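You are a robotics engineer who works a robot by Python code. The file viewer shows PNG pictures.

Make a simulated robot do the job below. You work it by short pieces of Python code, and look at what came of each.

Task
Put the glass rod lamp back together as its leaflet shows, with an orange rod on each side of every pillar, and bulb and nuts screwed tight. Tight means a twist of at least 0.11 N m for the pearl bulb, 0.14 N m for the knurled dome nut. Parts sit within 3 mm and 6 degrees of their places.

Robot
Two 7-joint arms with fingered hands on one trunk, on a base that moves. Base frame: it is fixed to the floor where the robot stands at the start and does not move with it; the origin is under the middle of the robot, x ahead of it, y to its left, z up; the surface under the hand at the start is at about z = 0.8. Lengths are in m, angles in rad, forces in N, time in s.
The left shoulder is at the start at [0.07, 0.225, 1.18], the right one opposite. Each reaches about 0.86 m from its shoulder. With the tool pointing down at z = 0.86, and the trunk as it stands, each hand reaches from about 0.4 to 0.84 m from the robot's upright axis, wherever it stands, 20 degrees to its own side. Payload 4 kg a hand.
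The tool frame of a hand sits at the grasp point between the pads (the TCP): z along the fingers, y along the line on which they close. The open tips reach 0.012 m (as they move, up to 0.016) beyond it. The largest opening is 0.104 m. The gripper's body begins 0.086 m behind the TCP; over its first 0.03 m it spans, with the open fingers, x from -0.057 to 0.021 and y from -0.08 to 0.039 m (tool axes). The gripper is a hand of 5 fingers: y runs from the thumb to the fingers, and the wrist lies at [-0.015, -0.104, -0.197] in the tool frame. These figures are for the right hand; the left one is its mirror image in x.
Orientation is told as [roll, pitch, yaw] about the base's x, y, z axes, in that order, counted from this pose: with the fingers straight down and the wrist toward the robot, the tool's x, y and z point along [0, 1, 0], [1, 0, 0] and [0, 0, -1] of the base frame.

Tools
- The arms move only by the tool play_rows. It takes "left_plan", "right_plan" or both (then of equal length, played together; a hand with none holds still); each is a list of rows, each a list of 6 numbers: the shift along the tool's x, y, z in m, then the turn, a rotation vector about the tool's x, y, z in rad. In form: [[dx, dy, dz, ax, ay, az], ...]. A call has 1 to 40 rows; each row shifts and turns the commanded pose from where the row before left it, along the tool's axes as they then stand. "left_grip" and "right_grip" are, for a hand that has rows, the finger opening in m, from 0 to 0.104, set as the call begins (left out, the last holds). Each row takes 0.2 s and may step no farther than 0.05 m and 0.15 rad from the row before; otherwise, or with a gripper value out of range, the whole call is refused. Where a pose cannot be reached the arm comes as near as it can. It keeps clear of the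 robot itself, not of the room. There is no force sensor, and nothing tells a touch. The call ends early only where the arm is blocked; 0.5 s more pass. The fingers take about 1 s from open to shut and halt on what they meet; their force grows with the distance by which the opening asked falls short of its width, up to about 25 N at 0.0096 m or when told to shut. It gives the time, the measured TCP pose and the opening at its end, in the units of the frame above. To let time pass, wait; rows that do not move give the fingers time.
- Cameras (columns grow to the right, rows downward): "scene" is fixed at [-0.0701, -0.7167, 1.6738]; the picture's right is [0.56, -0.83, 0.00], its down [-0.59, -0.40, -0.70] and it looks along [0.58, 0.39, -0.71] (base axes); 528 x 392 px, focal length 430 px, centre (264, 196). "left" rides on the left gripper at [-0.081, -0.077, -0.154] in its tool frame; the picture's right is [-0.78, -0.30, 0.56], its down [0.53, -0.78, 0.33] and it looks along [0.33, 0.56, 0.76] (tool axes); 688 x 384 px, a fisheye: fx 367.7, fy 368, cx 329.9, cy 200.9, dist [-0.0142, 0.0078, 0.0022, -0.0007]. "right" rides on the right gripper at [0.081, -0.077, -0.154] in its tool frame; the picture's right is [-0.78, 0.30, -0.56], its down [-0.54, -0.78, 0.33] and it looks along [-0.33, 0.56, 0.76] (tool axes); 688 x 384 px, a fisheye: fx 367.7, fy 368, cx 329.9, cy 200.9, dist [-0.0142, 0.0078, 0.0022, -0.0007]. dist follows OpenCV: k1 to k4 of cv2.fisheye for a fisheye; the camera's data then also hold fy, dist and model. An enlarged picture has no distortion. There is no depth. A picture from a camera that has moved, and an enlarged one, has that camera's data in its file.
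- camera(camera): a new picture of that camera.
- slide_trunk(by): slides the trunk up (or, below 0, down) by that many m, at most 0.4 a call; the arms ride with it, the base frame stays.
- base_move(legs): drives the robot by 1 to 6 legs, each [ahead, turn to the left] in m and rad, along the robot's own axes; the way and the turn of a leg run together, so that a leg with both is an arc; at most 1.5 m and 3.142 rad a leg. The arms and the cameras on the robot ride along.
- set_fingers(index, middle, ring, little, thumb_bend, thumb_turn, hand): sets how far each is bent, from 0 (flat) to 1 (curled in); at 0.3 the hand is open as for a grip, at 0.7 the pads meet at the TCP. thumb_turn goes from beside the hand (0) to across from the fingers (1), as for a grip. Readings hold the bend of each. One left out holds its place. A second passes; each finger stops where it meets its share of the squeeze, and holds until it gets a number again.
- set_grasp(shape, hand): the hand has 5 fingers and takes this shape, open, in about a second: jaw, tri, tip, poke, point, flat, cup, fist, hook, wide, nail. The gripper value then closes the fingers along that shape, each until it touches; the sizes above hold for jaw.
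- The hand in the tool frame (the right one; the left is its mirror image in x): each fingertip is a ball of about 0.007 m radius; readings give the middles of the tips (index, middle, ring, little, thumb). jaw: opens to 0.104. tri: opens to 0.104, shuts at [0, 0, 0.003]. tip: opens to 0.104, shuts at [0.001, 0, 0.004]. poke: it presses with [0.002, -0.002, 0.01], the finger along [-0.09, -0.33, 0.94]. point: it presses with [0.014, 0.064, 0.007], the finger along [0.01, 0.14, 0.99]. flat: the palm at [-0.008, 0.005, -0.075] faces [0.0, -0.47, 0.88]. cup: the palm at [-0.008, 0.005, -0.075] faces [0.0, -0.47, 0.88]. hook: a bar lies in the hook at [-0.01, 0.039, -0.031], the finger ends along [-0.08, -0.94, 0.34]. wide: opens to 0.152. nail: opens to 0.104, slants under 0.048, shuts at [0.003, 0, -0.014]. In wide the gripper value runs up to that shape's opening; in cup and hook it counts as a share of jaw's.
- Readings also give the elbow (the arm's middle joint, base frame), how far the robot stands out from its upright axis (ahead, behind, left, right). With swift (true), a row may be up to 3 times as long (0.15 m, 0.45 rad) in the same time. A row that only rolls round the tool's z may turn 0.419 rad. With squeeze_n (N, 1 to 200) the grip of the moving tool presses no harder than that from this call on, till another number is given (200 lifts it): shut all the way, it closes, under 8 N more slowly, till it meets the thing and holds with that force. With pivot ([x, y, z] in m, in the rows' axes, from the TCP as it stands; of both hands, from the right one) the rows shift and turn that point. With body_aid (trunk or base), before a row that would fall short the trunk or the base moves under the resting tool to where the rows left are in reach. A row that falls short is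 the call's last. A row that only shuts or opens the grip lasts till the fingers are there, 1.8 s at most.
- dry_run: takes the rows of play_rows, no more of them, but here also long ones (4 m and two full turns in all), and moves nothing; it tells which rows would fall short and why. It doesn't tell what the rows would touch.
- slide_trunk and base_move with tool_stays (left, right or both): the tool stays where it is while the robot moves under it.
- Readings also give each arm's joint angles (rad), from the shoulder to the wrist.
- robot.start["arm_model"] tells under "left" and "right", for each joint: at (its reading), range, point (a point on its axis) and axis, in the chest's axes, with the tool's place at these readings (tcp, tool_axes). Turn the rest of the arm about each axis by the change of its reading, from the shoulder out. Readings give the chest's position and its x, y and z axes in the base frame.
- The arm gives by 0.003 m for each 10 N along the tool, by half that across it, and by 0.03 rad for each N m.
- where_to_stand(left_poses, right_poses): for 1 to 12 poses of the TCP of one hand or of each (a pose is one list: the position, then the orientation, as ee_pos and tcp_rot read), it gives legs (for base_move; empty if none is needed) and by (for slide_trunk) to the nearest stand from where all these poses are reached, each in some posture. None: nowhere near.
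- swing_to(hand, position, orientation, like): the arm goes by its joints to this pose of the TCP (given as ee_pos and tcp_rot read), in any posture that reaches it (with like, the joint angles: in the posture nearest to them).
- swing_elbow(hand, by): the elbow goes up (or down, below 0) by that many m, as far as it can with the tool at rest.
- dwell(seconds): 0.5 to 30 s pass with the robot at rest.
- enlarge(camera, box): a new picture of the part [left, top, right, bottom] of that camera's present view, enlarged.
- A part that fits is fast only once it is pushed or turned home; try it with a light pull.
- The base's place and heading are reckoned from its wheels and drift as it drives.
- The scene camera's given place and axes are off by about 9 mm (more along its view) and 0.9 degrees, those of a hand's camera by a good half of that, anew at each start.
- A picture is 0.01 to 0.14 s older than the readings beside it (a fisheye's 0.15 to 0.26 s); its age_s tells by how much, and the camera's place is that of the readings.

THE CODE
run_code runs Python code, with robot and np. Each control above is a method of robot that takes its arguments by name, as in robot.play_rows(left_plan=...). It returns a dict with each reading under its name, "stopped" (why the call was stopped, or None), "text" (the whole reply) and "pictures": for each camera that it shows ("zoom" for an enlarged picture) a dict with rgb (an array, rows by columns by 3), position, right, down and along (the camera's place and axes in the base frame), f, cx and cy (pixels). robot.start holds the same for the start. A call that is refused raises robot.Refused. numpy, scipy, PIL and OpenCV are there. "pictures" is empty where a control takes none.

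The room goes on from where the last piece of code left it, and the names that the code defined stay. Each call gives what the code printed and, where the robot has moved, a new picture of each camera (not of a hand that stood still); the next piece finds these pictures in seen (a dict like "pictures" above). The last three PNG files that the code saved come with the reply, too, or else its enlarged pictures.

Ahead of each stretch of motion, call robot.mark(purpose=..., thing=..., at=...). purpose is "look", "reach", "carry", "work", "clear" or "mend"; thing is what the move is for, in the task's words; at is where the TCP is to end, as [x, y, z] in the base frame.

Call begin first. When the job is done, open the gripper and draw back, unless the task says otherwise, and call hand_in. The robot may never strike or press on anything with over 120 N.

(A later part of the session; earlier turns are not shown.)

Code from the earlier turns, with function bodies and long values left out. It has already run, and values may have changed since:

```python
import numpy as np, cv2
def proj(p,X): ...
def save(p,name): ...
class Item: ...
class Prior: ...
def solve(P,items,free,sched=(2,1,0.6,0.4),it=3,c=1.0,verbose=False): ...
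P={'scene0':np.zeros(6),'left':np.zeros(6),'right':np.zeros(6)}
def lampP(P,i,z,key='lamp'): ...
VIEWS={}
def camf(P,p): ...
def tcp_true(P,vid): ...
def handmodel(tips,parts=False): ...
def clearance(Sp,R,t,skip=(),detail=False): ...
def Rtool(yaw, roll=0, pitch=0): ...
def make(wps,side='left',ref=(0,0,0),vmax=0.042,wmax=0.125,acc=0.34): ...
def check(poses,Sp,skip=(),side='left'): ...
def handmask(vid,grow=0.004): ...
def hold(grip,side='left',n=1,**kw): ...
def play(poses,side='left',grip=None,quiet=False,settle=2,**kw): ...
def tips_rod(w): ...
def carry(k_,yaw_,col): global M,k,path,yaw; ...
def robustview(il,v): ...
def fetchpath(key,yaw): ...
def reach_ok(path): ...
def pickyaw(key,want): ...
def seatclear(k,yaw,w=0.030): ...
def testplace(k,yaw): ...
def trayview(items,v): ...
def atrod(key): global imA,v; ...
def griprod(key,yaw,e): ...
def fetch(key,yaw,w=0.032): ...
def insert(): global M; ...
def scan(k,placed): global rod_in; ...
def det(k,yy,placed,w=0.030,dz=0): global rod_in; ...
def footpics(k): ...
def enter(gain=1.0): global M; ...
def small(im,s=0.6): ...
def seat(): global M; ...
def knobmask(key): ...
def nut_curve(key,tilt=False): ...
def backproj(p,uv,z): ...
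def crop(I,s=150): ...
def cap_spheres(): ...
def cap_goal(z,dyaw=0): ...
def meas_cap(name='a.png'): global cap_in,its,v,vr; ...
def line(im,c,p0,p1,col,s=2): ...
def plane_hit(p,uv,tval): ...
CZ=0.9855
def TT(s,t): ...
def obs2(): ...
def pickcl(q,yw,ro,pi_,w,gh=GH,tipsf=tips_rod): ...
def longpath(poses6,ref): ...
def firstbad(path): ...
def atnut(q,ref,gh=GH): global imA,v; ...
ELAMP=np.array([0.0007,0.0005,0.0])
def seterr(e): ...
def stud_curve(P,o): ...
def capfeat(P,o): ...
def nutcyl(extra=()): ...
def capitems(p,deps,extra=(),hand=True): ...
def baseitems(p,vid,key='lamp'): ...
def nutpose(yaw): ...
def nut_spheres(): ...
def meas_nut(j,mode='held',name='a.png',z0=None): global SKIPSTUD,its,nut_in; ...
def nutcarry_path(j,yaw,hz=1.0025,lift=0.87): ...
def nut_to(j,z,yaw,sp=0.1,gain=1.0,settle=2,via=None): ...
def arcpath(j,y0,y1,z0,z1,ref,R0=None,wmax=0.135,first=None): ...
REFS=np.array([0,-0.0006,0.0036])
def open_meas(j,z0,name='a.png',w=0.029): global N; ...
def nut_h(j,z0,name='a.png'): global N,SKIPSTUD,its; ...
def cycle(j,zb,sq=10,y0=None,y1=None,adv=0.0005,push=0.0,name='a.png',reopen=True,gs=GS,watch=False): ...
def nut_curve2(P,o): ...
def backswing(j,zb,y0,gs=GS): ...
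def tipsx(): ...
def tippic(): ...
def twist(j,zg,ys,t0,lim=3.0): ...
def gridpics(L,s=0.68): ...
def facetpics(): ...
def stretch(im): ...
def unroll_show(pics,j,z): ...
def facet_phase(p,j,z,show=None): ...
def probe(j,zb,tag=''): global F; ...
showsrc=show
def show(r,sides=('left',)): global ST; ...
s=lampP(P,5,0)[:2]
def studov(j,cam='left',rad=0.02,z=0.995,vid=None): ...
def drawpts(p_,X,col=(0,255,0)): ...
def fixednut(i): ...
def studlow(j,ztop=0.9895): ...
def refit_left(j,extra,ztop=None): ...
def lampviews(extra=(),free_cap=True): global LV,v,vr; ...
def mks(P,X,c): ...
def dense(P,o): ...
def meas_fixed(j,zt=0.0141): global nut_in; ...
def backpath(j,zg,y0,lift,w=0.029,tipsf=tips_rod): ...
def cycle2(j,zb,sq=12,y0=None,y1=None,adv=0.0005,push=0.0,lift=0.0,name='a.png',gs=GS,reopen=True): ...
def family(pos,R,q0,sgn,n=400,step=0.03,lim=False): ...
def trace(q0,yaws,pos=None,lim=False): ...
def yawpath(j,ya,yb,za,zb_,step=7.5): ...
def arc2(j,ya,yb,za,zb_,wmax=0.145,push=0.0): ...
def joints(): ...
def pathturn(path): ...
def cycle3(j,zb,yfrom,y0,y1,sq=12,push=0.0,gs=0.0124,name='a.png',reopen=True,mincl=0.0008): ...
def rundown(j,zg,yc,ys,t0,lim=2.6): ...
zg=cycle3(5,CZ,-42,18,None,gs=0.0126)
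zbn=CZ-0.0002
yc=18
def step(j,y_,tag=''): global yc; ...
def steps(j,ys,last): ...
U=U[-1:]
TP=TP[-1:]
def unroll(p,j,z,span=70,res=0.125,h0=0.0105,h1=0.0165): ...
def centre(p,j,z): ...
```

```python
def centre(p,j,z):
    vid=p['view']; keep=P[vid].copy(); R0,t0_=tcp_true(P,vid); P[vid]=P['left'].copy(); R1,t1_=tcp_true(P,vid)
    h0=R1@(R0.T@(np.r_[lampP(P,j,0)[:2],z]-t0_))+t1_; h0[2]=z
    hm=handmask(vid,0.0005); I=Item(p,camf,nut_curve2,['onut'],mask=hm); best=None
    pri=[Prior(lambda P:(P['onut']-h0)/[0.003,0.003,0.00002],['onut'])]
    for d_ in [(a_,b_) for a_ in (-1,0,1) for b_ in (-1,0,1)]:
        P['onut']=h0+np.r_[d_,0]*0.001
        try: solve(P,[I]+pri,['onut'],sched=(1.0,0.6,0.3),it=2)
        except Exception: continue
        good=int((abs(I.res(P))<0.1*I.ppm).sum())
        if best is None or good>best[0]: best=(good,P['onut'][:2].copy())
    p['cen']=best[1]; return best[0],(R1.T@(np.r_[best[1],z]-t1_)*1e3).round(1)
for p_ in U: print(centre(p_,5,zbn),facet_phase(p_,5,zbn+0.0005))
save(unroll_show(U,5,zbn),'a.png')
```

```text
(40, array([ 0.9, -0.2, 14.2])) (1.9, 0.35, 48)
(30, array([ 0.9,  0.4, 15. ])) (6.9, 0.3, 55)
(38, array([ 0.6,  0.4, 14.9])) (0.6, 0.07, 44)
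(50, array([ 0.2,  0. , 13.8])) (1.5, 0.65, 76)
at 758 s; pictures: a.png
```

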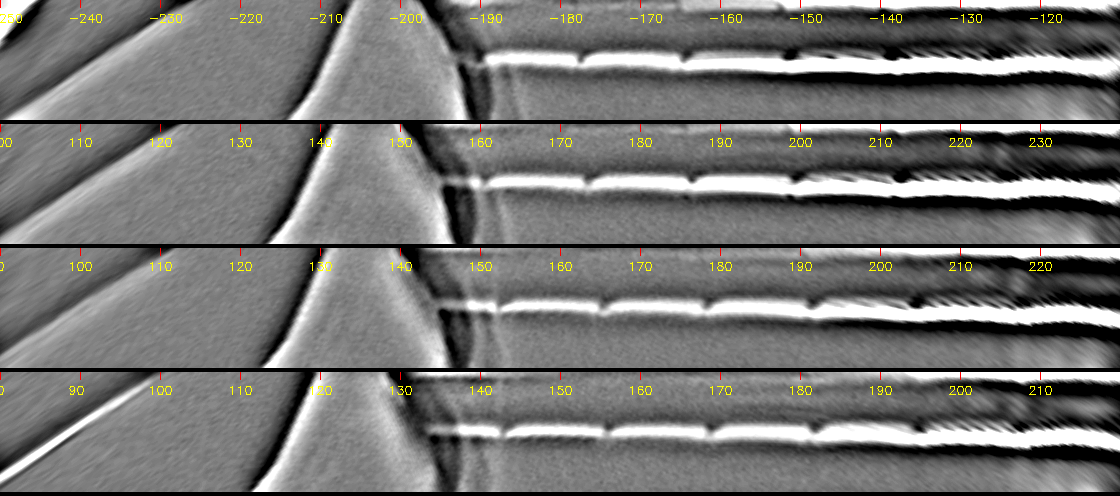

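```python
U=U[-1:]; TP=TP[-1:]
def step2(j,y_):
    r_=step(j,y_); c_=centre(U[-1],j,zbn); ph=facet_phase(U[-1],j,zbn+0.0005); print('    own centre',c_,'phase',ph); return r_,ph[0],c_[1]
last=1.5
for y_ in (-83,-92,-101):
    d_=y_-yc; r_,ph,c_=step2(5,y_); T=r_['T']; lag=(ph-last-d_+3)%12.857-3; last=ph; print('    lag',round(lag,1))
    if abs(0.5*(T[0,0]+T[1,0])-T[2,0])>2 or lag>4: break
save(unroll_show(U,5,zbn),'a.png'); save(gridpics(TP),'b.png')
```

```text
yaw -82.7 facets {'left': (3.3, 0.71, 81), 'scene': (4.5, 0.55, 55)} | hand off (tool) mm [-0.1 -1.   0.7] lag mrad 9.1 | tips x [-8.2  8.9  0.6] y [ 11.8  12.1 -14.8] | lamp [ 0.1 -0. ]
    own centre (38, array([ 0.4,  0.5, 15.1])) phase (5.7, 0.69, 83)
    lag 0.3
 yaw -91.6 facets {'left': (8.3, 0.77, 85), 'scene': (9.7, 0.32, 45)} | hand off (tool) mm [ 0.  -0.8  1.1] lag mrad 8.3 | tips x [-8.2  8.9  0.6] y [ 11.8  12.1 -14.8] | lamp [ 0. -0.]
    own centre (33, array([-0. ,  0.6, 15.4])) phase (10.4, 0.71, 83)
    lag 0.8
 yaw -100.6 facets {'left': (1.2, 0.56, 83), 'scene': (0.6, 0.16, 42)} | hand off (tool) mm [-0.1 -0.4  1.3] lag mrad 9.1 | tips x [-8.2  8.9  0.6] y [ 13.7  12.1 -14.8] | lamp [ 0.  -0.1]
    own centre (52, array([-0.6,  0. , 13.9])) phase (2.7, 0.56, 82)
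    lag 1.3
at 762 s; pictures: scene, left, a.png, b.png
```

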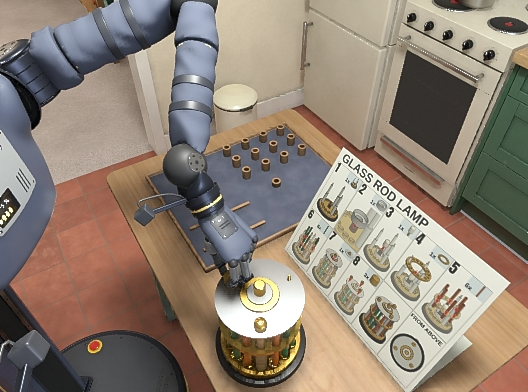

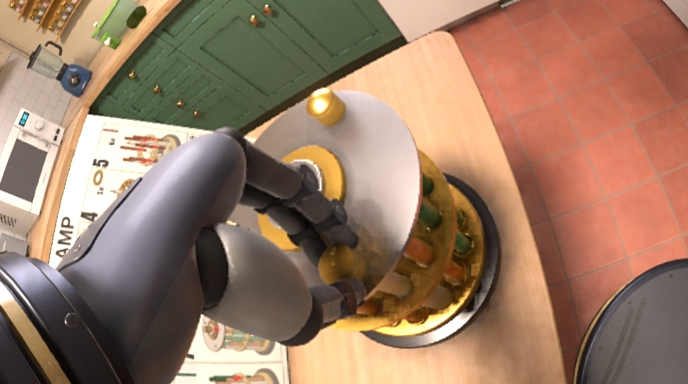

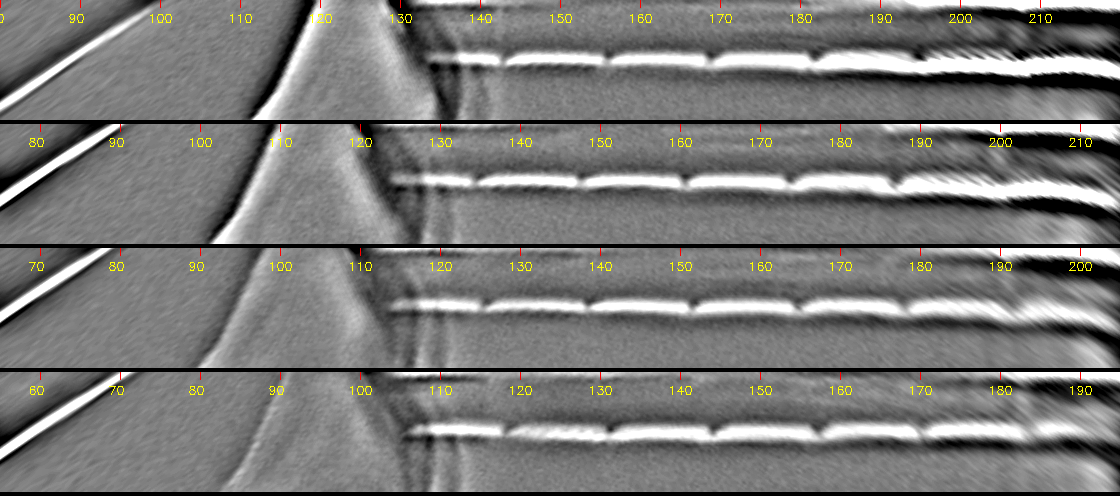

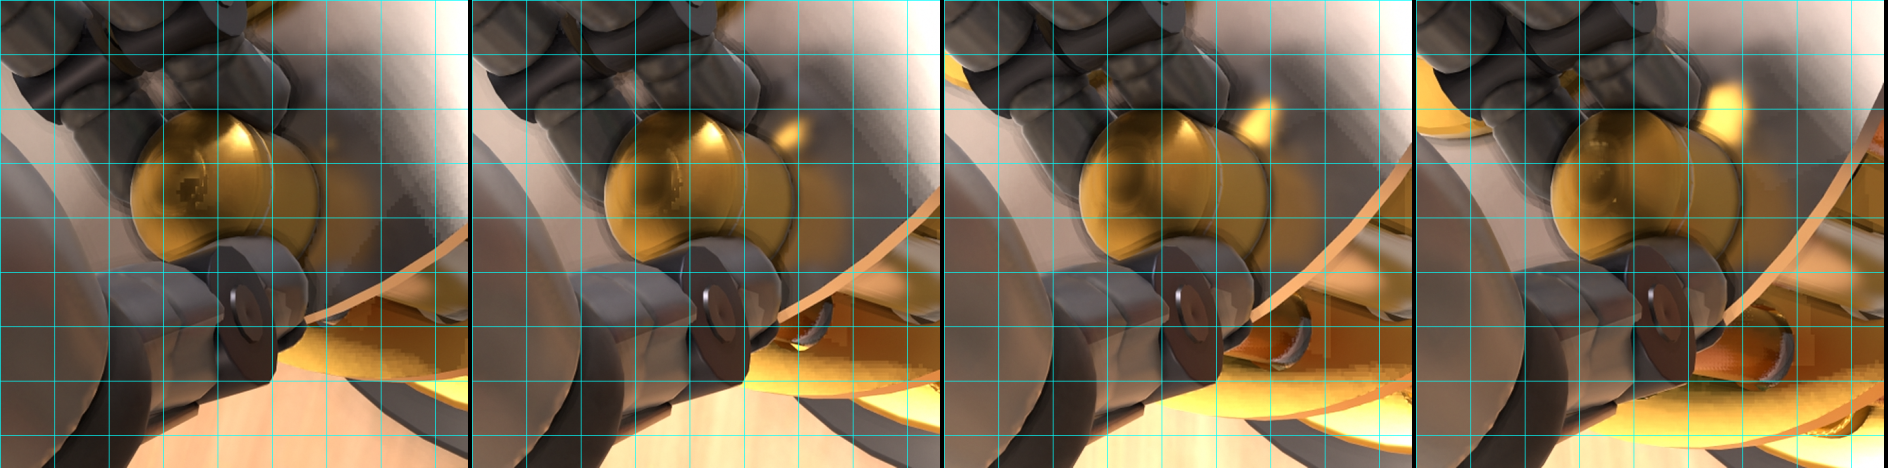

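```python
U=U[-1:]; TP=TP[-1:]
for y_ in (-109,-117,-124):
    d_=y_-yc; r_,ph,c_=step2(5,y_); T=r_['T']; lag=(ph-last-d_+3)%12.857-3; last=ph; print('    lag',round(lag,1),joints()[0])
    if abs(0.5*(T[0,0]+T[1,0])-T[2,0])>3 or lag>6: break
save(unroll_show(U,5,zbn),'a.png'); save(gridpics(TP),'b.png')
```

```text
yaw -108.5 facets {'left': (8.1, 0.41, 81), 'scene': (8.5, 0.5, 30)} | hand off (tool) mm [-0.  -0.8  1.1] lag mrad 10.6 | tips x [-8.2  8.9  0.6] y [ 13.7  12.1 -14.8] | lamp [ 0.  -0.1]
    own centre (49, array([-0.5,  0.3, 14.3])) phase (10.2, 0.34, 79)
    lag 2.6 [1.9, 0.46, -2.21, 2.1, -2.27, 0.61, -1.94]
 yaw -116.5 facets {'left': (1.8, 0.46, 83), 'scene': (2.5, 0.45, 5)} | hand off (tool) mm [-0.1 -0.9  1. ] lag mrad 11.8 | tips x [-8.2  8.9  0.6] y [ 13.7  12.1 -14.8] | lamp [ 0. -0.]
    own centre (49, array([-0.5,  0.7, 14.7])) phase (3.8, 0.54, 81)
    lag 1.6 [1.91, 0.47, -2.23, 2.06, -2.15, 0.5, -2.17]
 yaw -123.4 facets {'left': (5.7, 0.41, 74), 'scene': (0.4, 0.07, 18)} | hand off (tool) mm [ 0.7 -0.7  1.8] lag mrad 13.2 | tips x [-8.2  9.2  0.6] y [ 13.7  10.5 -14.8] | lamp [ 0.  -0.1]
    own centre (54, array([-0.9,  0.6, 14.2])) phase (10.3, 0.31, 81)
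    lag 0.6 [1.93, 0.46, -2.26, 2.02, -1.97, 0.4, -2.44]
at 765 s; pictures: scene, left, a.png, b.png
```

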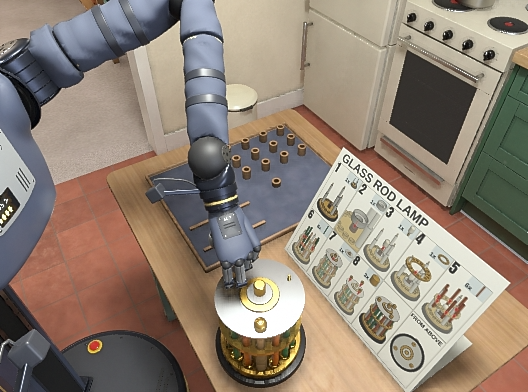

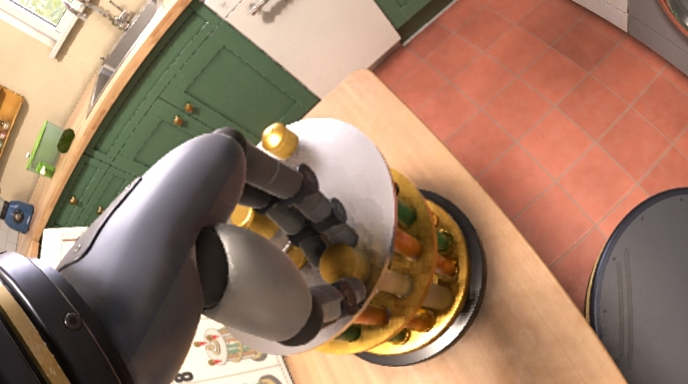

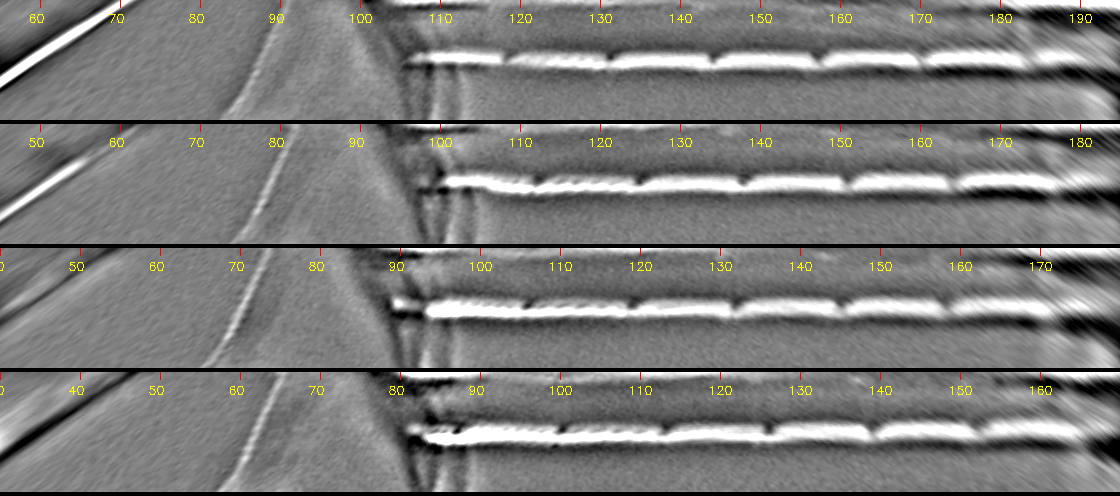

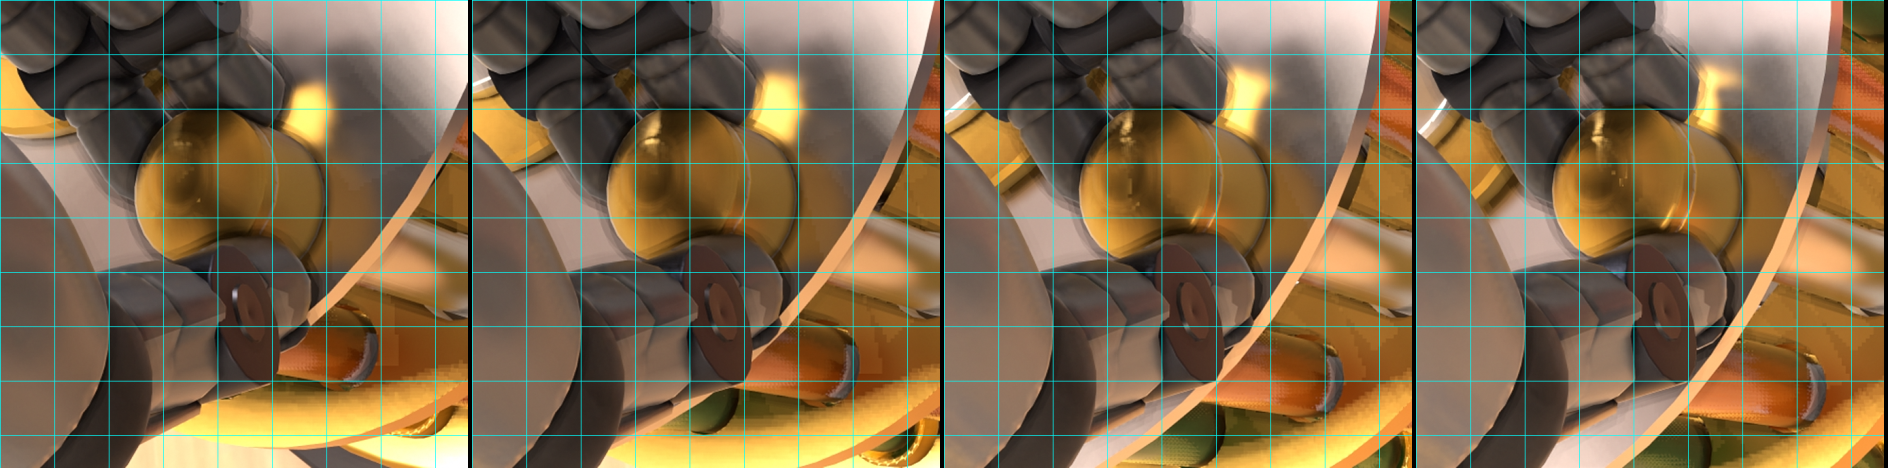

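```python
a0=(ST['left_tcp_rot'],ST['left_ee_pos'],ST['left_joint angles']); hold(0.026,settle=0,quiet=True); a1=(ST['left_tcp_rot'],ST['left_ee_pos'],ST['left_joint angles'])
print(a0); print(a1); print('rot mrad',(np.array(a1[0])-a0[0])*1e3,'pos mm',(np.array(a1[1])-a0[1])*1e3,'joints mrad',(np.array(a1[2])-a0[2])*1e3)
r_=probe(5,zbn,'open'); U.append(F[0]); print(centre(U[-1],5,zbn),facet_phase(U[-1],5,zbn+0.0005))
zb=nut_h(5,zbn)
```

```text
([0.006, 0.001, -2.153], [0.2878, -0.4133, 1.0001], [1.934, 0.463, -2.257, 2.023, -1.969, 0.398, -2.438])
([0.004, -0.001, -2.162], [0.2856, -0.4148, 1.0016], [1.941, 0.459, -2.262, 2.021, -1.95, 0.387, -2.456])
rot mrad [-2. -2. -9.] pos mm [-2.2 -1.5  1.5] joints mrad [  7.  -4.  -5.  -2.  19. -11. -18.]
open yaw -123.9 facets {'left': (12.1, 0.46, 103), 'scene': (12.4, 0.56, 18)} | hand off (tool) mm [-0.7  0.5  0.1] lag mrad 3.7 | tips x [-7.9  8.3  0.1] y [ 20.2  19.9 -21.9] | lamp [ 0.  -0.1]
(69, array([-0.2, -0.4, 15.7])) (11.9, 0.48, 98)
nut 5 over cap -0.22 {'left': (72, -0.22)} fits [0.23 0.27 0.19] lamp [ 0.  -0.1] cap [-0.6 -0.5 -0.2]
at 766 s; pictures: scene, left, a.png
```

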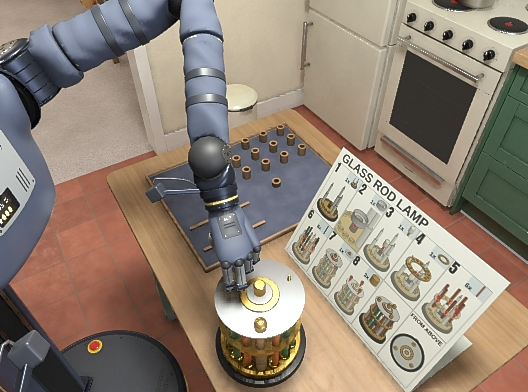

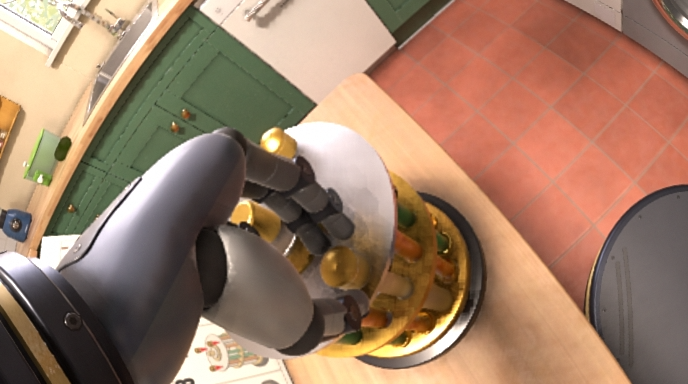

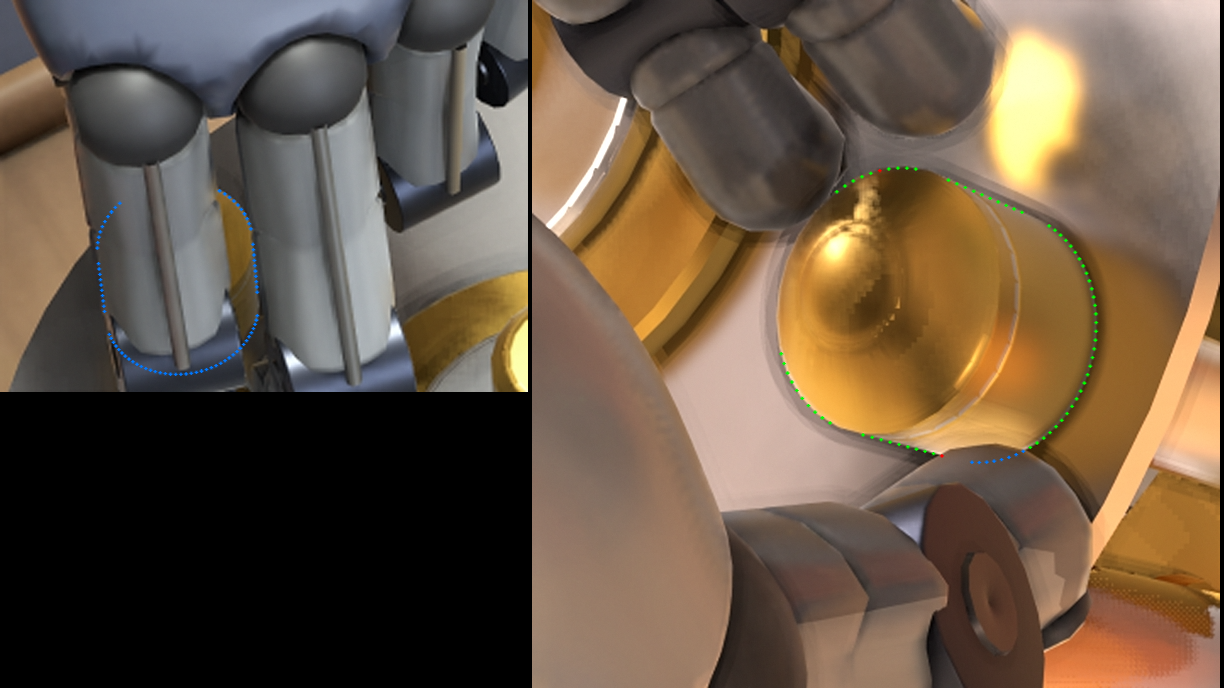

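```python
seterr(ELAMP); obs2(); zg=CZ+0.0126
path,cl=backpath(5,zg,-5,0.012,w=0.026); print((np.array(cl)*1e3).round(1),pathturn(path)); assert min(cl)>0.002 and reach_ok(path) and 100<pathturn(path)<130
play(path,settle=0,quiet=True); yc=-5
hold(0.0,squeeze_n=18,settle=0,quiet=True); TP=[]; U=[]
r_=probe(5,zbn,'grip'); U.append(F[0]); c_=centre(U[-1],5,zbn); last=facet_phase(U[-1],5,zbn+0.0005)[0]; print(c_,last)
for y_ in (-13,-21,-29):
    d_=y_-yc; r_,ph,c_=step2(5,y_); T=r_['T']; lag=(ph-last-d_+3)%12.857-3; last=ph; print('    lag',round(lag,1))
    if abs(0.5*(T[0,0]+T[1,0])-T[2,0])>3: break
save(unroll_show(U,5,zbn),'a.png'); save(gridpics(TP),'b.png')
```

```text
[ 3.2  5.8  6.1  5.2  4.8  4.8  5.9  7.5  9.7 11.1  9.6  8.3  7.2  6.6  6.7  6.8  5.9  5.3  5.2  5.2] 119.03336129238829
grip yaw -5.1 facets {'left': (1.0, 0.31, 74), 'scene': (1.7, 0.63, 12)} | hand off (tool) mm [-1.4  0.8 -0.5] lag mrad -0.7 | tips x [-9.3  8.5  0.4] y [ 12.9  14.6 -16.1] | lamp [ 0.1 -0.1]
(39, array([ 0.2, -2.3, 15.3])) 11.3
 yaw -13.0 facets {'left': (2.4, 0.14, 57), 'scene': (2.7, 0.09, 53)} | hand off (tool) mm [-0.8 -0.5 -0.2] lag mrad 1.2 | tips x [-9.2  7.9 -2.2] y [ 12.9  13.6 -15.2] | lamp [ 0.1 -0.1]
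    own centre (30, array([-0.3,  0.3, 17.6])) phase (10.7, 0.1, 51)
    lag 7.4
 yaw -21.0 facets {'left': (1.6, 0.16, 57), 'scene': (2.7, 0.08, 51)} | hand off (tool) mm [-0.5 -0.7 -0.6] lag mrad 3.1 | tips x [-7.9 10.5 -3.7] y [ 13.2  12.7 -15.3] | lamp [ 0.1 -0.1]
    own centre (45, array([-0.1,  0.3, 16.6])) phase (11.5, 0.18, 54)
    lag 8.8
at 774 s; pictures: scene, left, a.png, b.png
```

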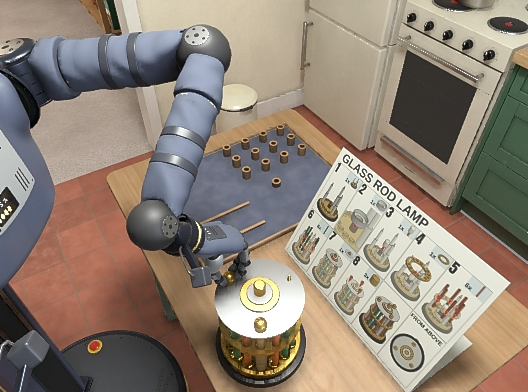

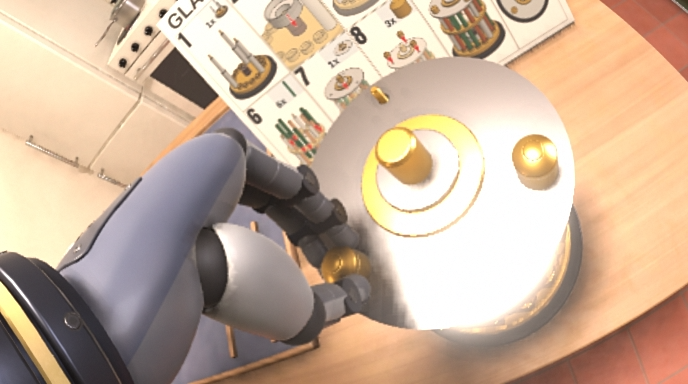

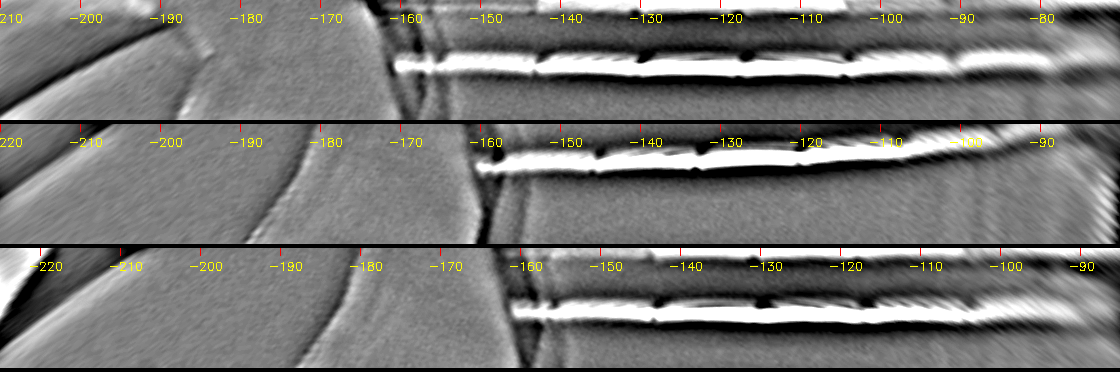

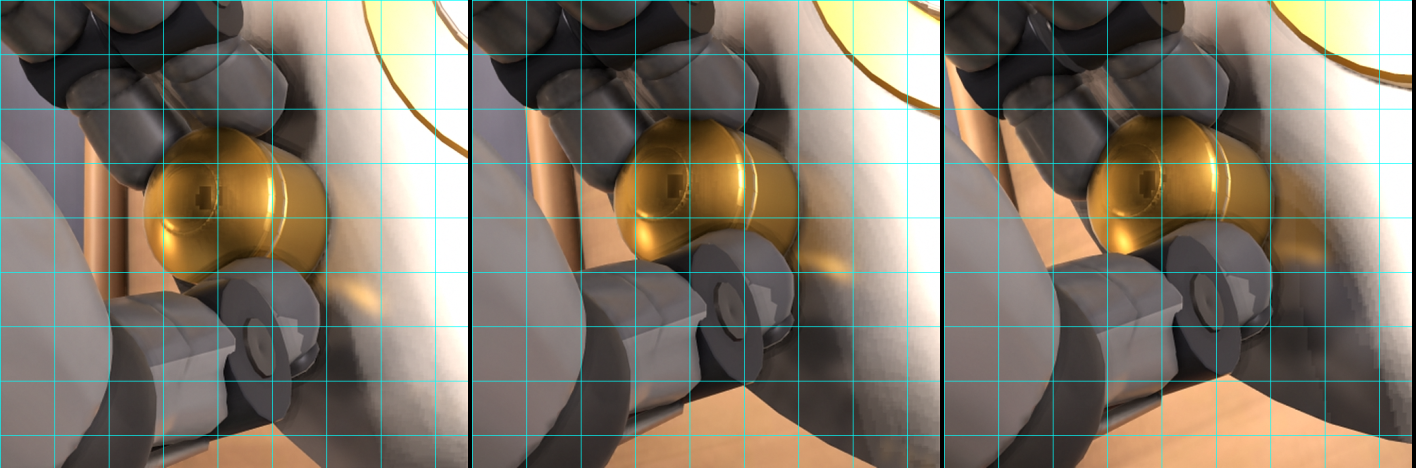

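```python
def st_(): return dict(rot=np.array(ST['left_tcp_rot']),pos=np.array(ST['left_ee_pos']),bend=ST['left_bend'],tips=tipsx(),w=ST['left_gripper_width'])
def springback(a0):
    a1=st_(); R=Rtool(yc); print('spring-back: rot mrad',((a1['rot']-a0['rot'])*1e3).round(1),'pos in tool mm',(R.T@(a1['pos']-a0['pos'])*1e3).round(1),'| bend',a0['bend'],'->',a1['bend'])
a0=st_(); print(a0); print(ST['text'][:900])
hold(0.024,settle=0,quiet=True); springback(a0); print(st_())
r_=probe(5,zbn,'open'); U.append(F[0]); print(centre(U[-1],5,zbn),facet_phase(U[-1],5,zbn+0.0005))
save(gridpics(TP[-2:]),'b.png')
```

```text
{'rot': array([ 0.002,  0.   , -0.366]), 'pos': array([ 0.2857, -0.4121,  1.0017]), 'bend': [0.65, 0.67, 1.0, 1.0, 0.64, 1.0], 'tips': array([[ -7.9,  13.2,   4.6],
       [ 10.5,  12.7,   2.7],
       [ -3.7, -15.3,   2.5]]), 'w': 0.0132}
clock: 774.4
left_ee_pos: [0.2857, -0.4121, 1.0017]
left_tcp_rot: [0.002, 0.0, -0.366]
left_gripper_width: 0.0132
left_shape: tri
left_bend: [0.65, 0.67, 1.0, 1.0, 0.64, 1.0]
left_fingertips: [[-0.0079, 0.0132, 0.0046], [0.0105, 0.0127, 0.0027], [0.0253, -0.0044, -0.066], [0.0367, -0.0045, -0.0717], [-0.0037, -0.0153, 0.0025]]
left_joint angles: [1.717, 0.096, -1.95, 1.908, -1.943, 1.698, -0.634]
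left_elbow: [0.4588, -0.2511, 1.318]
right_ee_pos: [-0.0597, -0.5731, 1.137]
right_tcp_rot: [0.001, 0.001, -1.04]
right_gripper_width: 0.1036
right_shape: jaw
right_bend: [0.3, 0.3, 0.3, 0.3, 0.3, 0.97]
right_fingertips: [[0.0061, 0.0578, 0.0022], [-0.0105, 0.0589, 0.0045], [-0.0277, 0.0596, 0.0003], [-0.0428, 0.0571, -0.0193], [-0.0007, -0.0593, 0.0027]]
right_joint angles: [0.119, 2.363, -0.368, 2.314, 1.543, -0.394, 0.834]
right_elbow: [-0.3142, -0.3141, 1.5055]
left joints allow a turn about
spring-back: rot mrad [ 0. -2.  0.] pos in tool mm [-0.8 -0.1 -0.8] | bend [0.65, 0.67, 1.0, 1.0, 0.64, 1.0] -> [0.61, 0.61, 0.98, 0.99, 0.61, 1.0]
{'rot': array([ 0.002, -0.002, -0.366]), 'pos': array([ 0.2853, -0.4128,  1.0025]), 'bend': [0.61, 0.61, 0.98, 0.99, 0.61, 1.0], 'tips': array([[ -7.6,  19.2,   4.9],
       [  9. ,  19.5,   2.7],
       [ -1.3, -19.7,   3. ]]), 'w': 0.0231}
open yaw -21.0 facets {'left': (12.7, 0.46, 65), 'scene': (0.1, 0.1, 48)} | hand off (tool) mm [-0.9  0.2 -0.3] lag mrad 2.7 | tips x [-7.6  9.  -1.3] y [ 19.2  19.5 -19.7] | lamp [ 0.1 -0.1]
(62, array([-0.1, -1. , 16.3])) (11.2, 0.58, 69)
at 776 s; pictures: scene, left, b.png
```

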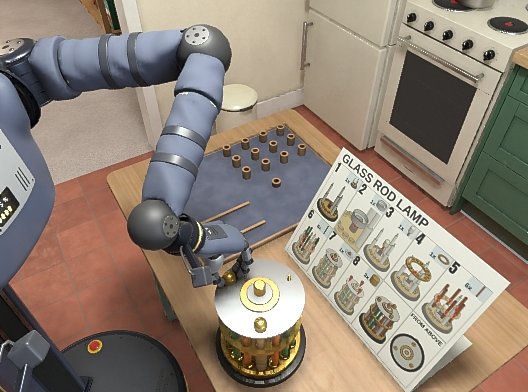

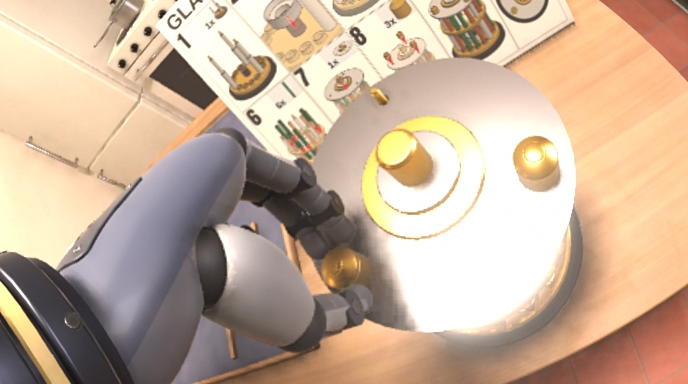

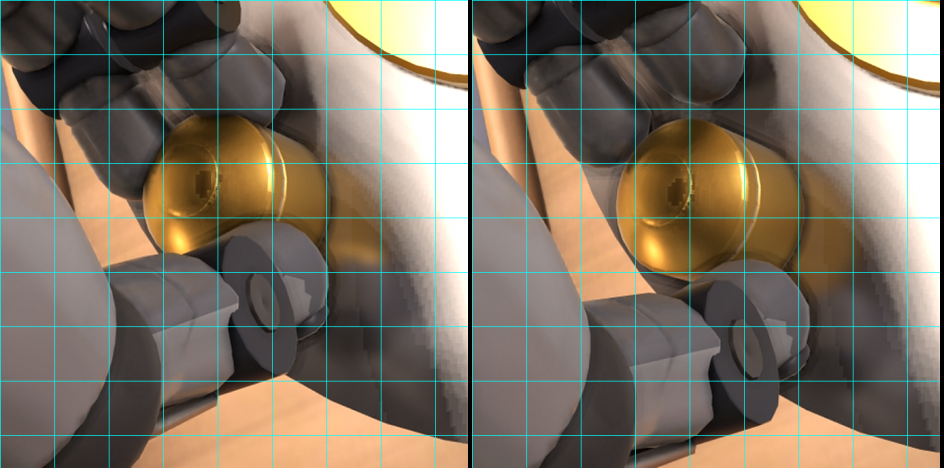

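```python
ids=[k for k in VIEWS if k.startswith('left') and 'raw' in VIEWS[k]]; ids=sorted(ids,key=lambda k:int(k[4:]))[-16:]
print(VIEWS[ids[-1]].keys())
for k in ids:
    V_=VIEWS[k]; st=V_.get('st') or {}
    print(k,[ (kk,np.round(x,4).tolist()) for kk,x in V_.items() if kk not in('raw','pri','side','st','pic','p') and np.size(x)<8],st.get('left_tcp_rot'),st.get('left_ee_pos'),st.get('left_gripper_width'))
showsrc('addview'); showsrc('tcp_true'); showsrc('corr')
```

```text
dict_keys(['side', 'pic', 'st', 'old', 'pri', 'raw'])
Traceback (most recent call last):
  File "code246", line 5, in <module>
    print(k,[ (kk,np.round(x,4).tolist()) for kk,x in V_.items() if kk not in('raw','pri','side','st','pic','p') and np.size(x)<8],st.get('left_tcp_rot'),st.get('left_ee_pos'),st.get('left_gripper_width'))
                  ~~~~~~~~^^^^^
numpy._core._exceptions._UFuncOutputCastingError: Cannot cast ufunc 'multiply' output from dtype('float64') to dtype('bool') with casting rule 'same_kind'
at 776 s; pictures: none, as the robot has not moved
```

```python
for k in ids:
    st=VIEWS[k]['st']; print(k,st.get('left_tcp_rot'),st.get('left_ee_pos'),st.get('left_gripper_width'),st.get('left_bend'),VIEWS[k]['pic'].get('age_s'),np.round(np.array(st['left_fingertips'])[[0,1,4]]*1e3,1).tolist())
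showsrc('addview'); showsrc('tcp_true'); showsrc('corr'); showsrc('backproj'); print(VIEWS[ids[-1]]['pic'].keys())
```

```text
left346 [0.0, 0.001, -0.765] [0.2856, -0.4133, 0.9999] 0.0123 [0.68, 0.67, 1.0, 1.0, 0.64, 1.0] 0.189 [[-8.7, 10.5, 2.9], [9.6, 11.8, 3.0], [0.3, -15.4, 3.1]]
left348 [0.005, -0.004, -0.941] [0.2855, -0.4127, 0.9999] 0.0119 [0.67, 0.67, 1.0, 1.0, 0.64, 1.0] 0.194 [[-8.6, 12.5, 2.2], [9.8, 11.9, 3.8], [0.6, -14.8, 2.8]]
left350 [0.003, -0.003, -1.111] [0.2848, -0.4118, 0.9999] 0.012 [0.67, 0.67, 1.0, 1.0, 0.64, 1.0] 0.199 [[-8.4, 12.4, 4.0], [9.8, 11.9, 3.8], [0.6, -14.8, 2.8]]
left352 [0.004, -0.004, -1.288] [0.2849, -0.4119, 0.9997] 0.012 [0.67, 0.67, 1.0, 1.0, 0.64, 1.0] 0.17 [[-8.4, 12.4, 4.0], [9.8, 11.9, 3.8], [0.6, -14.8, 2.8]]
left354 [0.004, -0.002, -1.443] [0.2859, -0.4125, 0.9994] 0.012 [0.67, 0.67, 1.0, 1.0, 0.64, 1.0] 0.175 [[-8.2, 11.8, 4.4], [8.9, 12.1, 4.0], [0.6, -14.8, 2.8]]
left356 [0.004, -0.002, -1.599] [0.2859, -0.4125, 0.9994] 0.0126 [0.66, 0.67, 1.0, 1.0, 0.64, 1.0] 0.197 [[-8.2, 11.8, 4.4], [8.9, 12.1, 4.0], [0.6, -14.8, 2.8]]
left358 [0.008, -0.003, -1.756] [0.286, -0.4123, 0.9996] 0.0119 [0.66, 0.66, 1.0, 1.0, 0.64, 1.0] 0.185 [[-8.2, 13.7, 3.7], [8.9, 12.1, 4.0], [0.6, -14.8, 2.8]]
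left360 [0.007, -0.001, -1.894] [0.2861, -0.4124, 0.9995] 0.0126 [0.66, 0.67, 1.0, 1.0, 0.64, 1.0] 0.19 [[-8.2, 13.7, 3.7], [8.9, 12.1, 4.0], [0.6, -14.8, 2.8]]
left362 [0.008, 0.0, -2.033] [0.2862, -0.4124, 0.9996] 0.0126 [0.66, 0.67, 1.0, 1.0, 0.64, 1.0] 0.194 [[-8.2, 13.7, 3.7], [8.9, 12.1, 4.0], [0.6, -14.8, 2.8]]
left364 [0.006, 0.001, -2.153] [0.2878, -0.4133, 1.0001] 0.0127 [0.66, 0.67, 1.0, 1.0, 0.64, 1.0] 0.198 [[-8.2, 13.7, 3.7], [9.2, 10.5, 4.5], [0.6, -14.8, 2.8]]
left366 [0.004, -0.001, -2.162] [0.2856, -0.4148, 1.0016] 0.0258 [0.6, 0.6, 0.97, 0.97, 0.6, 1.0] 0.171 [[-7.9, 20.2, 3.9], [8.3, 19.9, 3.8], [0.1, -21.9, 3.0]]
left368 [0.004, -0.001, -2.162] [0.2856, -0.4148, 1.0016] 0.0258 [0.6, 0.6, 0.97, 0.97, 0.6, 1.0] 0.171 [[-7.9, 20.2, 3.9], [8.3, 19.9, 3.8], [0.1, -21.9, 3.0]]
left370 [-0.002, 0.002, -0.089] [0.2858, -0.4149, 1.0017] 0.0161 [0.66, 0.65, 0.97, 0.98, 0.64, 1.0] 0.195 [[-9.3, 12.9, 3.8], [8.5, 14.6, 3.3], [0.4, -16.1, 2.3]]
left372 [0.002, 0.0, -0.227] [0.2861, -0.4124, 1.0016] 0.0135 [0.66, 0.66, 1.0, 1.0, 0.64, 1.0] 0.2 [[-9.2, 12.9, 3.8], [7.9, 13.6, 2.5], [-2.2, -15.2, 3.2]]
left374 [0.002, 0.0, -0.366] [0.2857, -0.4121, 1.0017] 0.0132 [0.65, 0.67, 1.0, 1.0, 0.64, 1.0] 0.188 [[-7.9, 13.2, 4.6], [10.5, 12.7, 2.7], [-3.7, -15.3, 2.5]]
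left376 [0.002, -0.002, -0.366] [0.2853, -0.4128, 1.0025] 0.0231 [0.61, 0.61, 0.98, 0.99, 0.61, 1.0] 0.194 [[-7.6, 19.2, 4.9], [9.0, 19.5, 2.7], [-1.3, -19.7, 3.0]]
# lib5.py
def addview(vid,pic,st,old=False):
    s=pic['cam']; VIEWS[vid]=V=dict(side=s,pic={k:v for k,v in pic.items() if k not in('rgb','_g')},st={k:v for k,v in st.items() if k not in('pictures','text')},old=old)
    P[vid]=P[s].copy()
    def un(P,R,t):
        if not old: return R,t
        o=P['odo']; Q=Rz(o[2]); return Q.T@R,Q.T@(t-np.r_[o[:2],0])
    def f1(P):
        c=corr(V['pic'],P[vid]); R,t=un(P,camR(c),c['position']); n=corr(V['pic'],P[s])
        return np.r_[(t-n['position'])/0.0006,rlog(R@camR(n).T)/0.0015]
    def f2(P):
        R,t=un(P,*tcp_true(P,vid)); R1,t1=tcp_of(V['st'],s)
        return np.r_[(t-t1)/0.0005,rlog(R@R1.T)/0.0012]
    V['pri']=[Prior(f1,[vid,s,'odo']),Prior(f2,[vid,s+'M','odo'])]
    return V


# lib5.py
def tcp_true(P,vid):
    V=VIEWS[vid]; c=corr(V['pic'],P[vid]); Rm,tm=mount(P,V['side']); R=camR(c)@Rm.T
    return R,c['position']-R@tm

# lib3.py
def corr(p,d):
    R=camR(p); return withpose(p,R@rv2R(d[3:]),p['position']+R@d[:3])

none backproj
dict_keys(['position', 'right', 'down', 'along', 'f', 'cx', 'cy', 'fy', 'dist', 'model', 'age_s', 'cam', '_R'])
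at 776 s; pictures: none, as the robot has not moved
```

```python
def arcref(j,y_,zg,ref):
    s=lampP(P,j,0)[:2]; path=make([((*s,zg,y_,0,0),0,1)],ref=ref,wmax=0.12); assert abs(pathturn(path)-(y_-yc))<3; return path
def look2(j,tag=''):
    r_=probe(j,zbn,tag); U.append(F[0]); c_=centre(U[-1],j,zbn); ph=facet_phase(U[-1],j,zbn+0.0005)
    print('    cmd yaw',yc,'read lag mrad %.1f'%((ST['left_tcp_rot'][2]-np.radians(yc))*1e3),'nut in tool',c_[1],'phase',ph,'width',ST['left_gripper_width']); return r_,ph[0]
def tw(j,y_,ref,tag=''):
    global yc
    play(arcref(j,y_,zg,ref),settle=1,quiet=True); yc=y_; return look2(j,tag)
U=[];TP=[]; zg=CZ+0.0107; REFT=np.array([-0.0015,0.0,0.0036]); seterr(ELAMP); obs2()
path=arcref(5,-12,zg,REFT); check(path,handmodel(tips_rod(0.024)),skip=('stud5',)); play(path,settle=0,quiet=True); yc=-12
hold(0.0,squeeze_n=18,settle=3,quiet=True); look2(5,'grip')
tw(5,-19,REFT); tw(5,-26,REFT)
save(unroll_show(U,5,zbn),'a.png'); save(gridpics(TP),'b.png')
```

```text
rows 4 min clearance mm 3.3 lampbody row 3
grip yaw -11.9 facets {'left': (11.8, 0.43, 69), 'scene': (2.7, 0.11, 49)} | hand off (tool) mm [-0.4  0.7  0.9] lag mrad 2.4 | tips x [-8.8  9.1 -0.2] y [ 13.8  10.9 -15.9] | lamp [ 0.1 -0.1]
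    cmd yaw -12 read lag mrad 2.4 nut in tool [-1.1 -0.5 13.9] phase (10.5, 0.39, 67) width 0.012
 yaw -18.9 facets {'left': (12.1, 0.29, 65), 'scene': (2.8, 0.08, 49)} | hand off (tool) mm [-0.8 -0.   0.5] lag mrad 2.7 | tips x [-8.7 10.5 -0.2] y [ 13.3  10.1 -16.3] | lamp [ 0.1 -0.1]
    cmd yaw -19 read lag mrad 1.6 nut in tool [-0.3  0.2 14.7] phase (11.1, 0.41, 64) width 0.0099
 yaw -25.8 facets {'left': (12.1, 0.53, 68), 'scene': (1.8, 0.07, 50)} | hand off (tool) mm [0.4 0.1 0.3] lag mrad 4.6 | tips x [-9.3  9.5 -3.4] y [ 12.7   9.4 -15.7] | lamp [ 0.1 -0.1]
    cmd yaw -26 read lag mrad 3.8 nut in tool [-1.7  0.3 15. ] phase (11.0, 0.44, 67) width 0.01
at 781 s; pictures: scene, left, a.png, b.png
```

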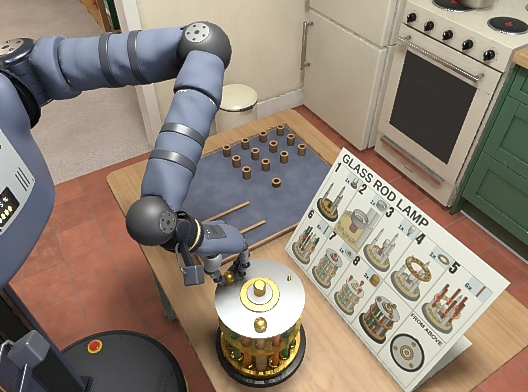

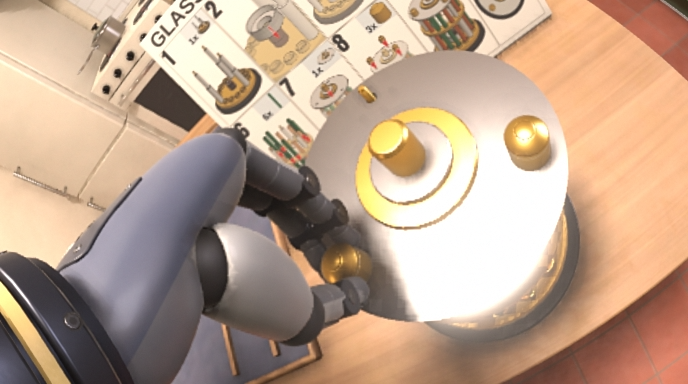

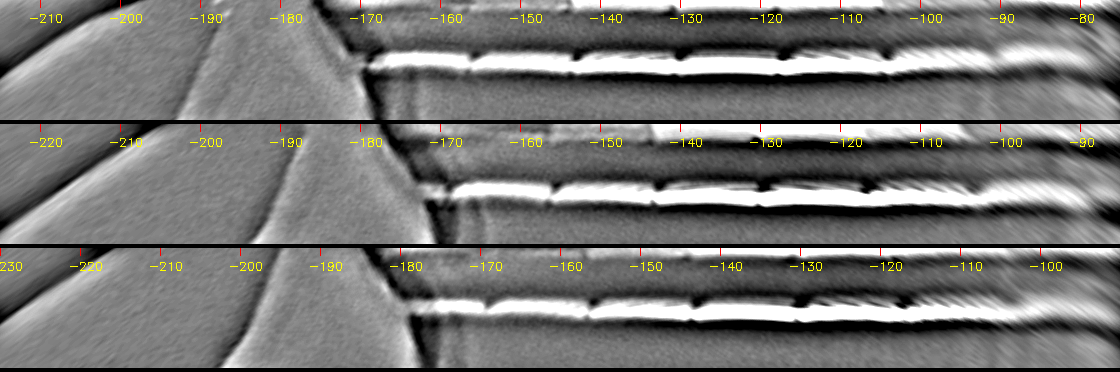

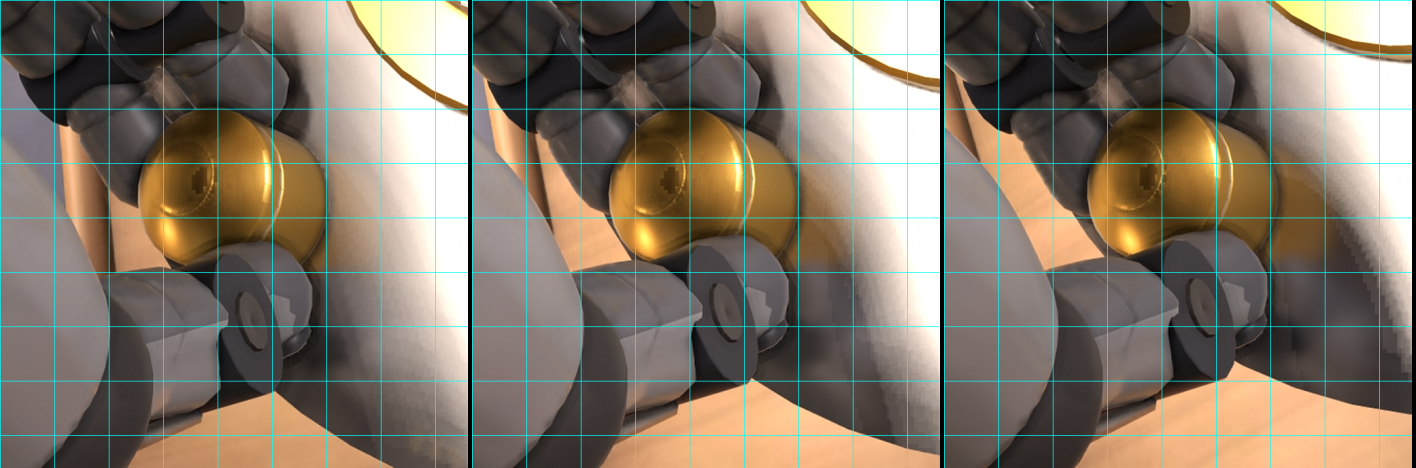

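```python
U=U[-1:];TP=TP[-1:]
for x_ in (0.0,0.0015):
    REFT=np.array([x_,0.0,0.0036]); tw(5,-26,REFT,'ref x %.1f'%(x_*1e3)); print('    reading',ST['left_ee_pos'],ST['left_tcp_rot'])
save(unroll_show(U,5,zbn),'a.png'); save(gridpics(TP),'b.png')
```

```text
ref x 0.0 yaw -25.7 facets {'left': (12.1, 0.55, 71), 'scene': (2.1, 0.09, 50)} | hand off (tool) mm [2.4 0.1 0.5] lag mrad 7.0 | tips x [-9.3  9.5 -2.5] y [ 12.7   9.4 -16.5] | lamp [ 0.1 -0.1]
    cmd yaw -26 read lag mrad 5.8 nut in tool [-2.9 -0.5 13.5] phase (10.9, 0.55, 68) width 0.01
    reading [0.2868, -0.4096, 1.0] [0.008, 0.0, -0.448]
ref x 1.5 yaw -25.6 facets {'left': (12.4, 0.49, 72), 'scene': (3.7, 0.12, 50)} | hand off (tool) mm [3.4 0.1 0.4] lag mrad 8.4 | tips x [-9.3  9.4 -2.5] y [ 12.7  10.4 -16.5] | lamp [ 0.1 -0.1]
    cmd yaw -26 read lag mrad 6.8 nut in tool [-2.6 -0.4 13.6] phase (10.8, 0.47, 69) width 0.01
    reading [0.2867, -0.4098, 1.0] [0.012, 0.001, -0.447]
at 782 s; pictures: scene, a.png, b.png
```

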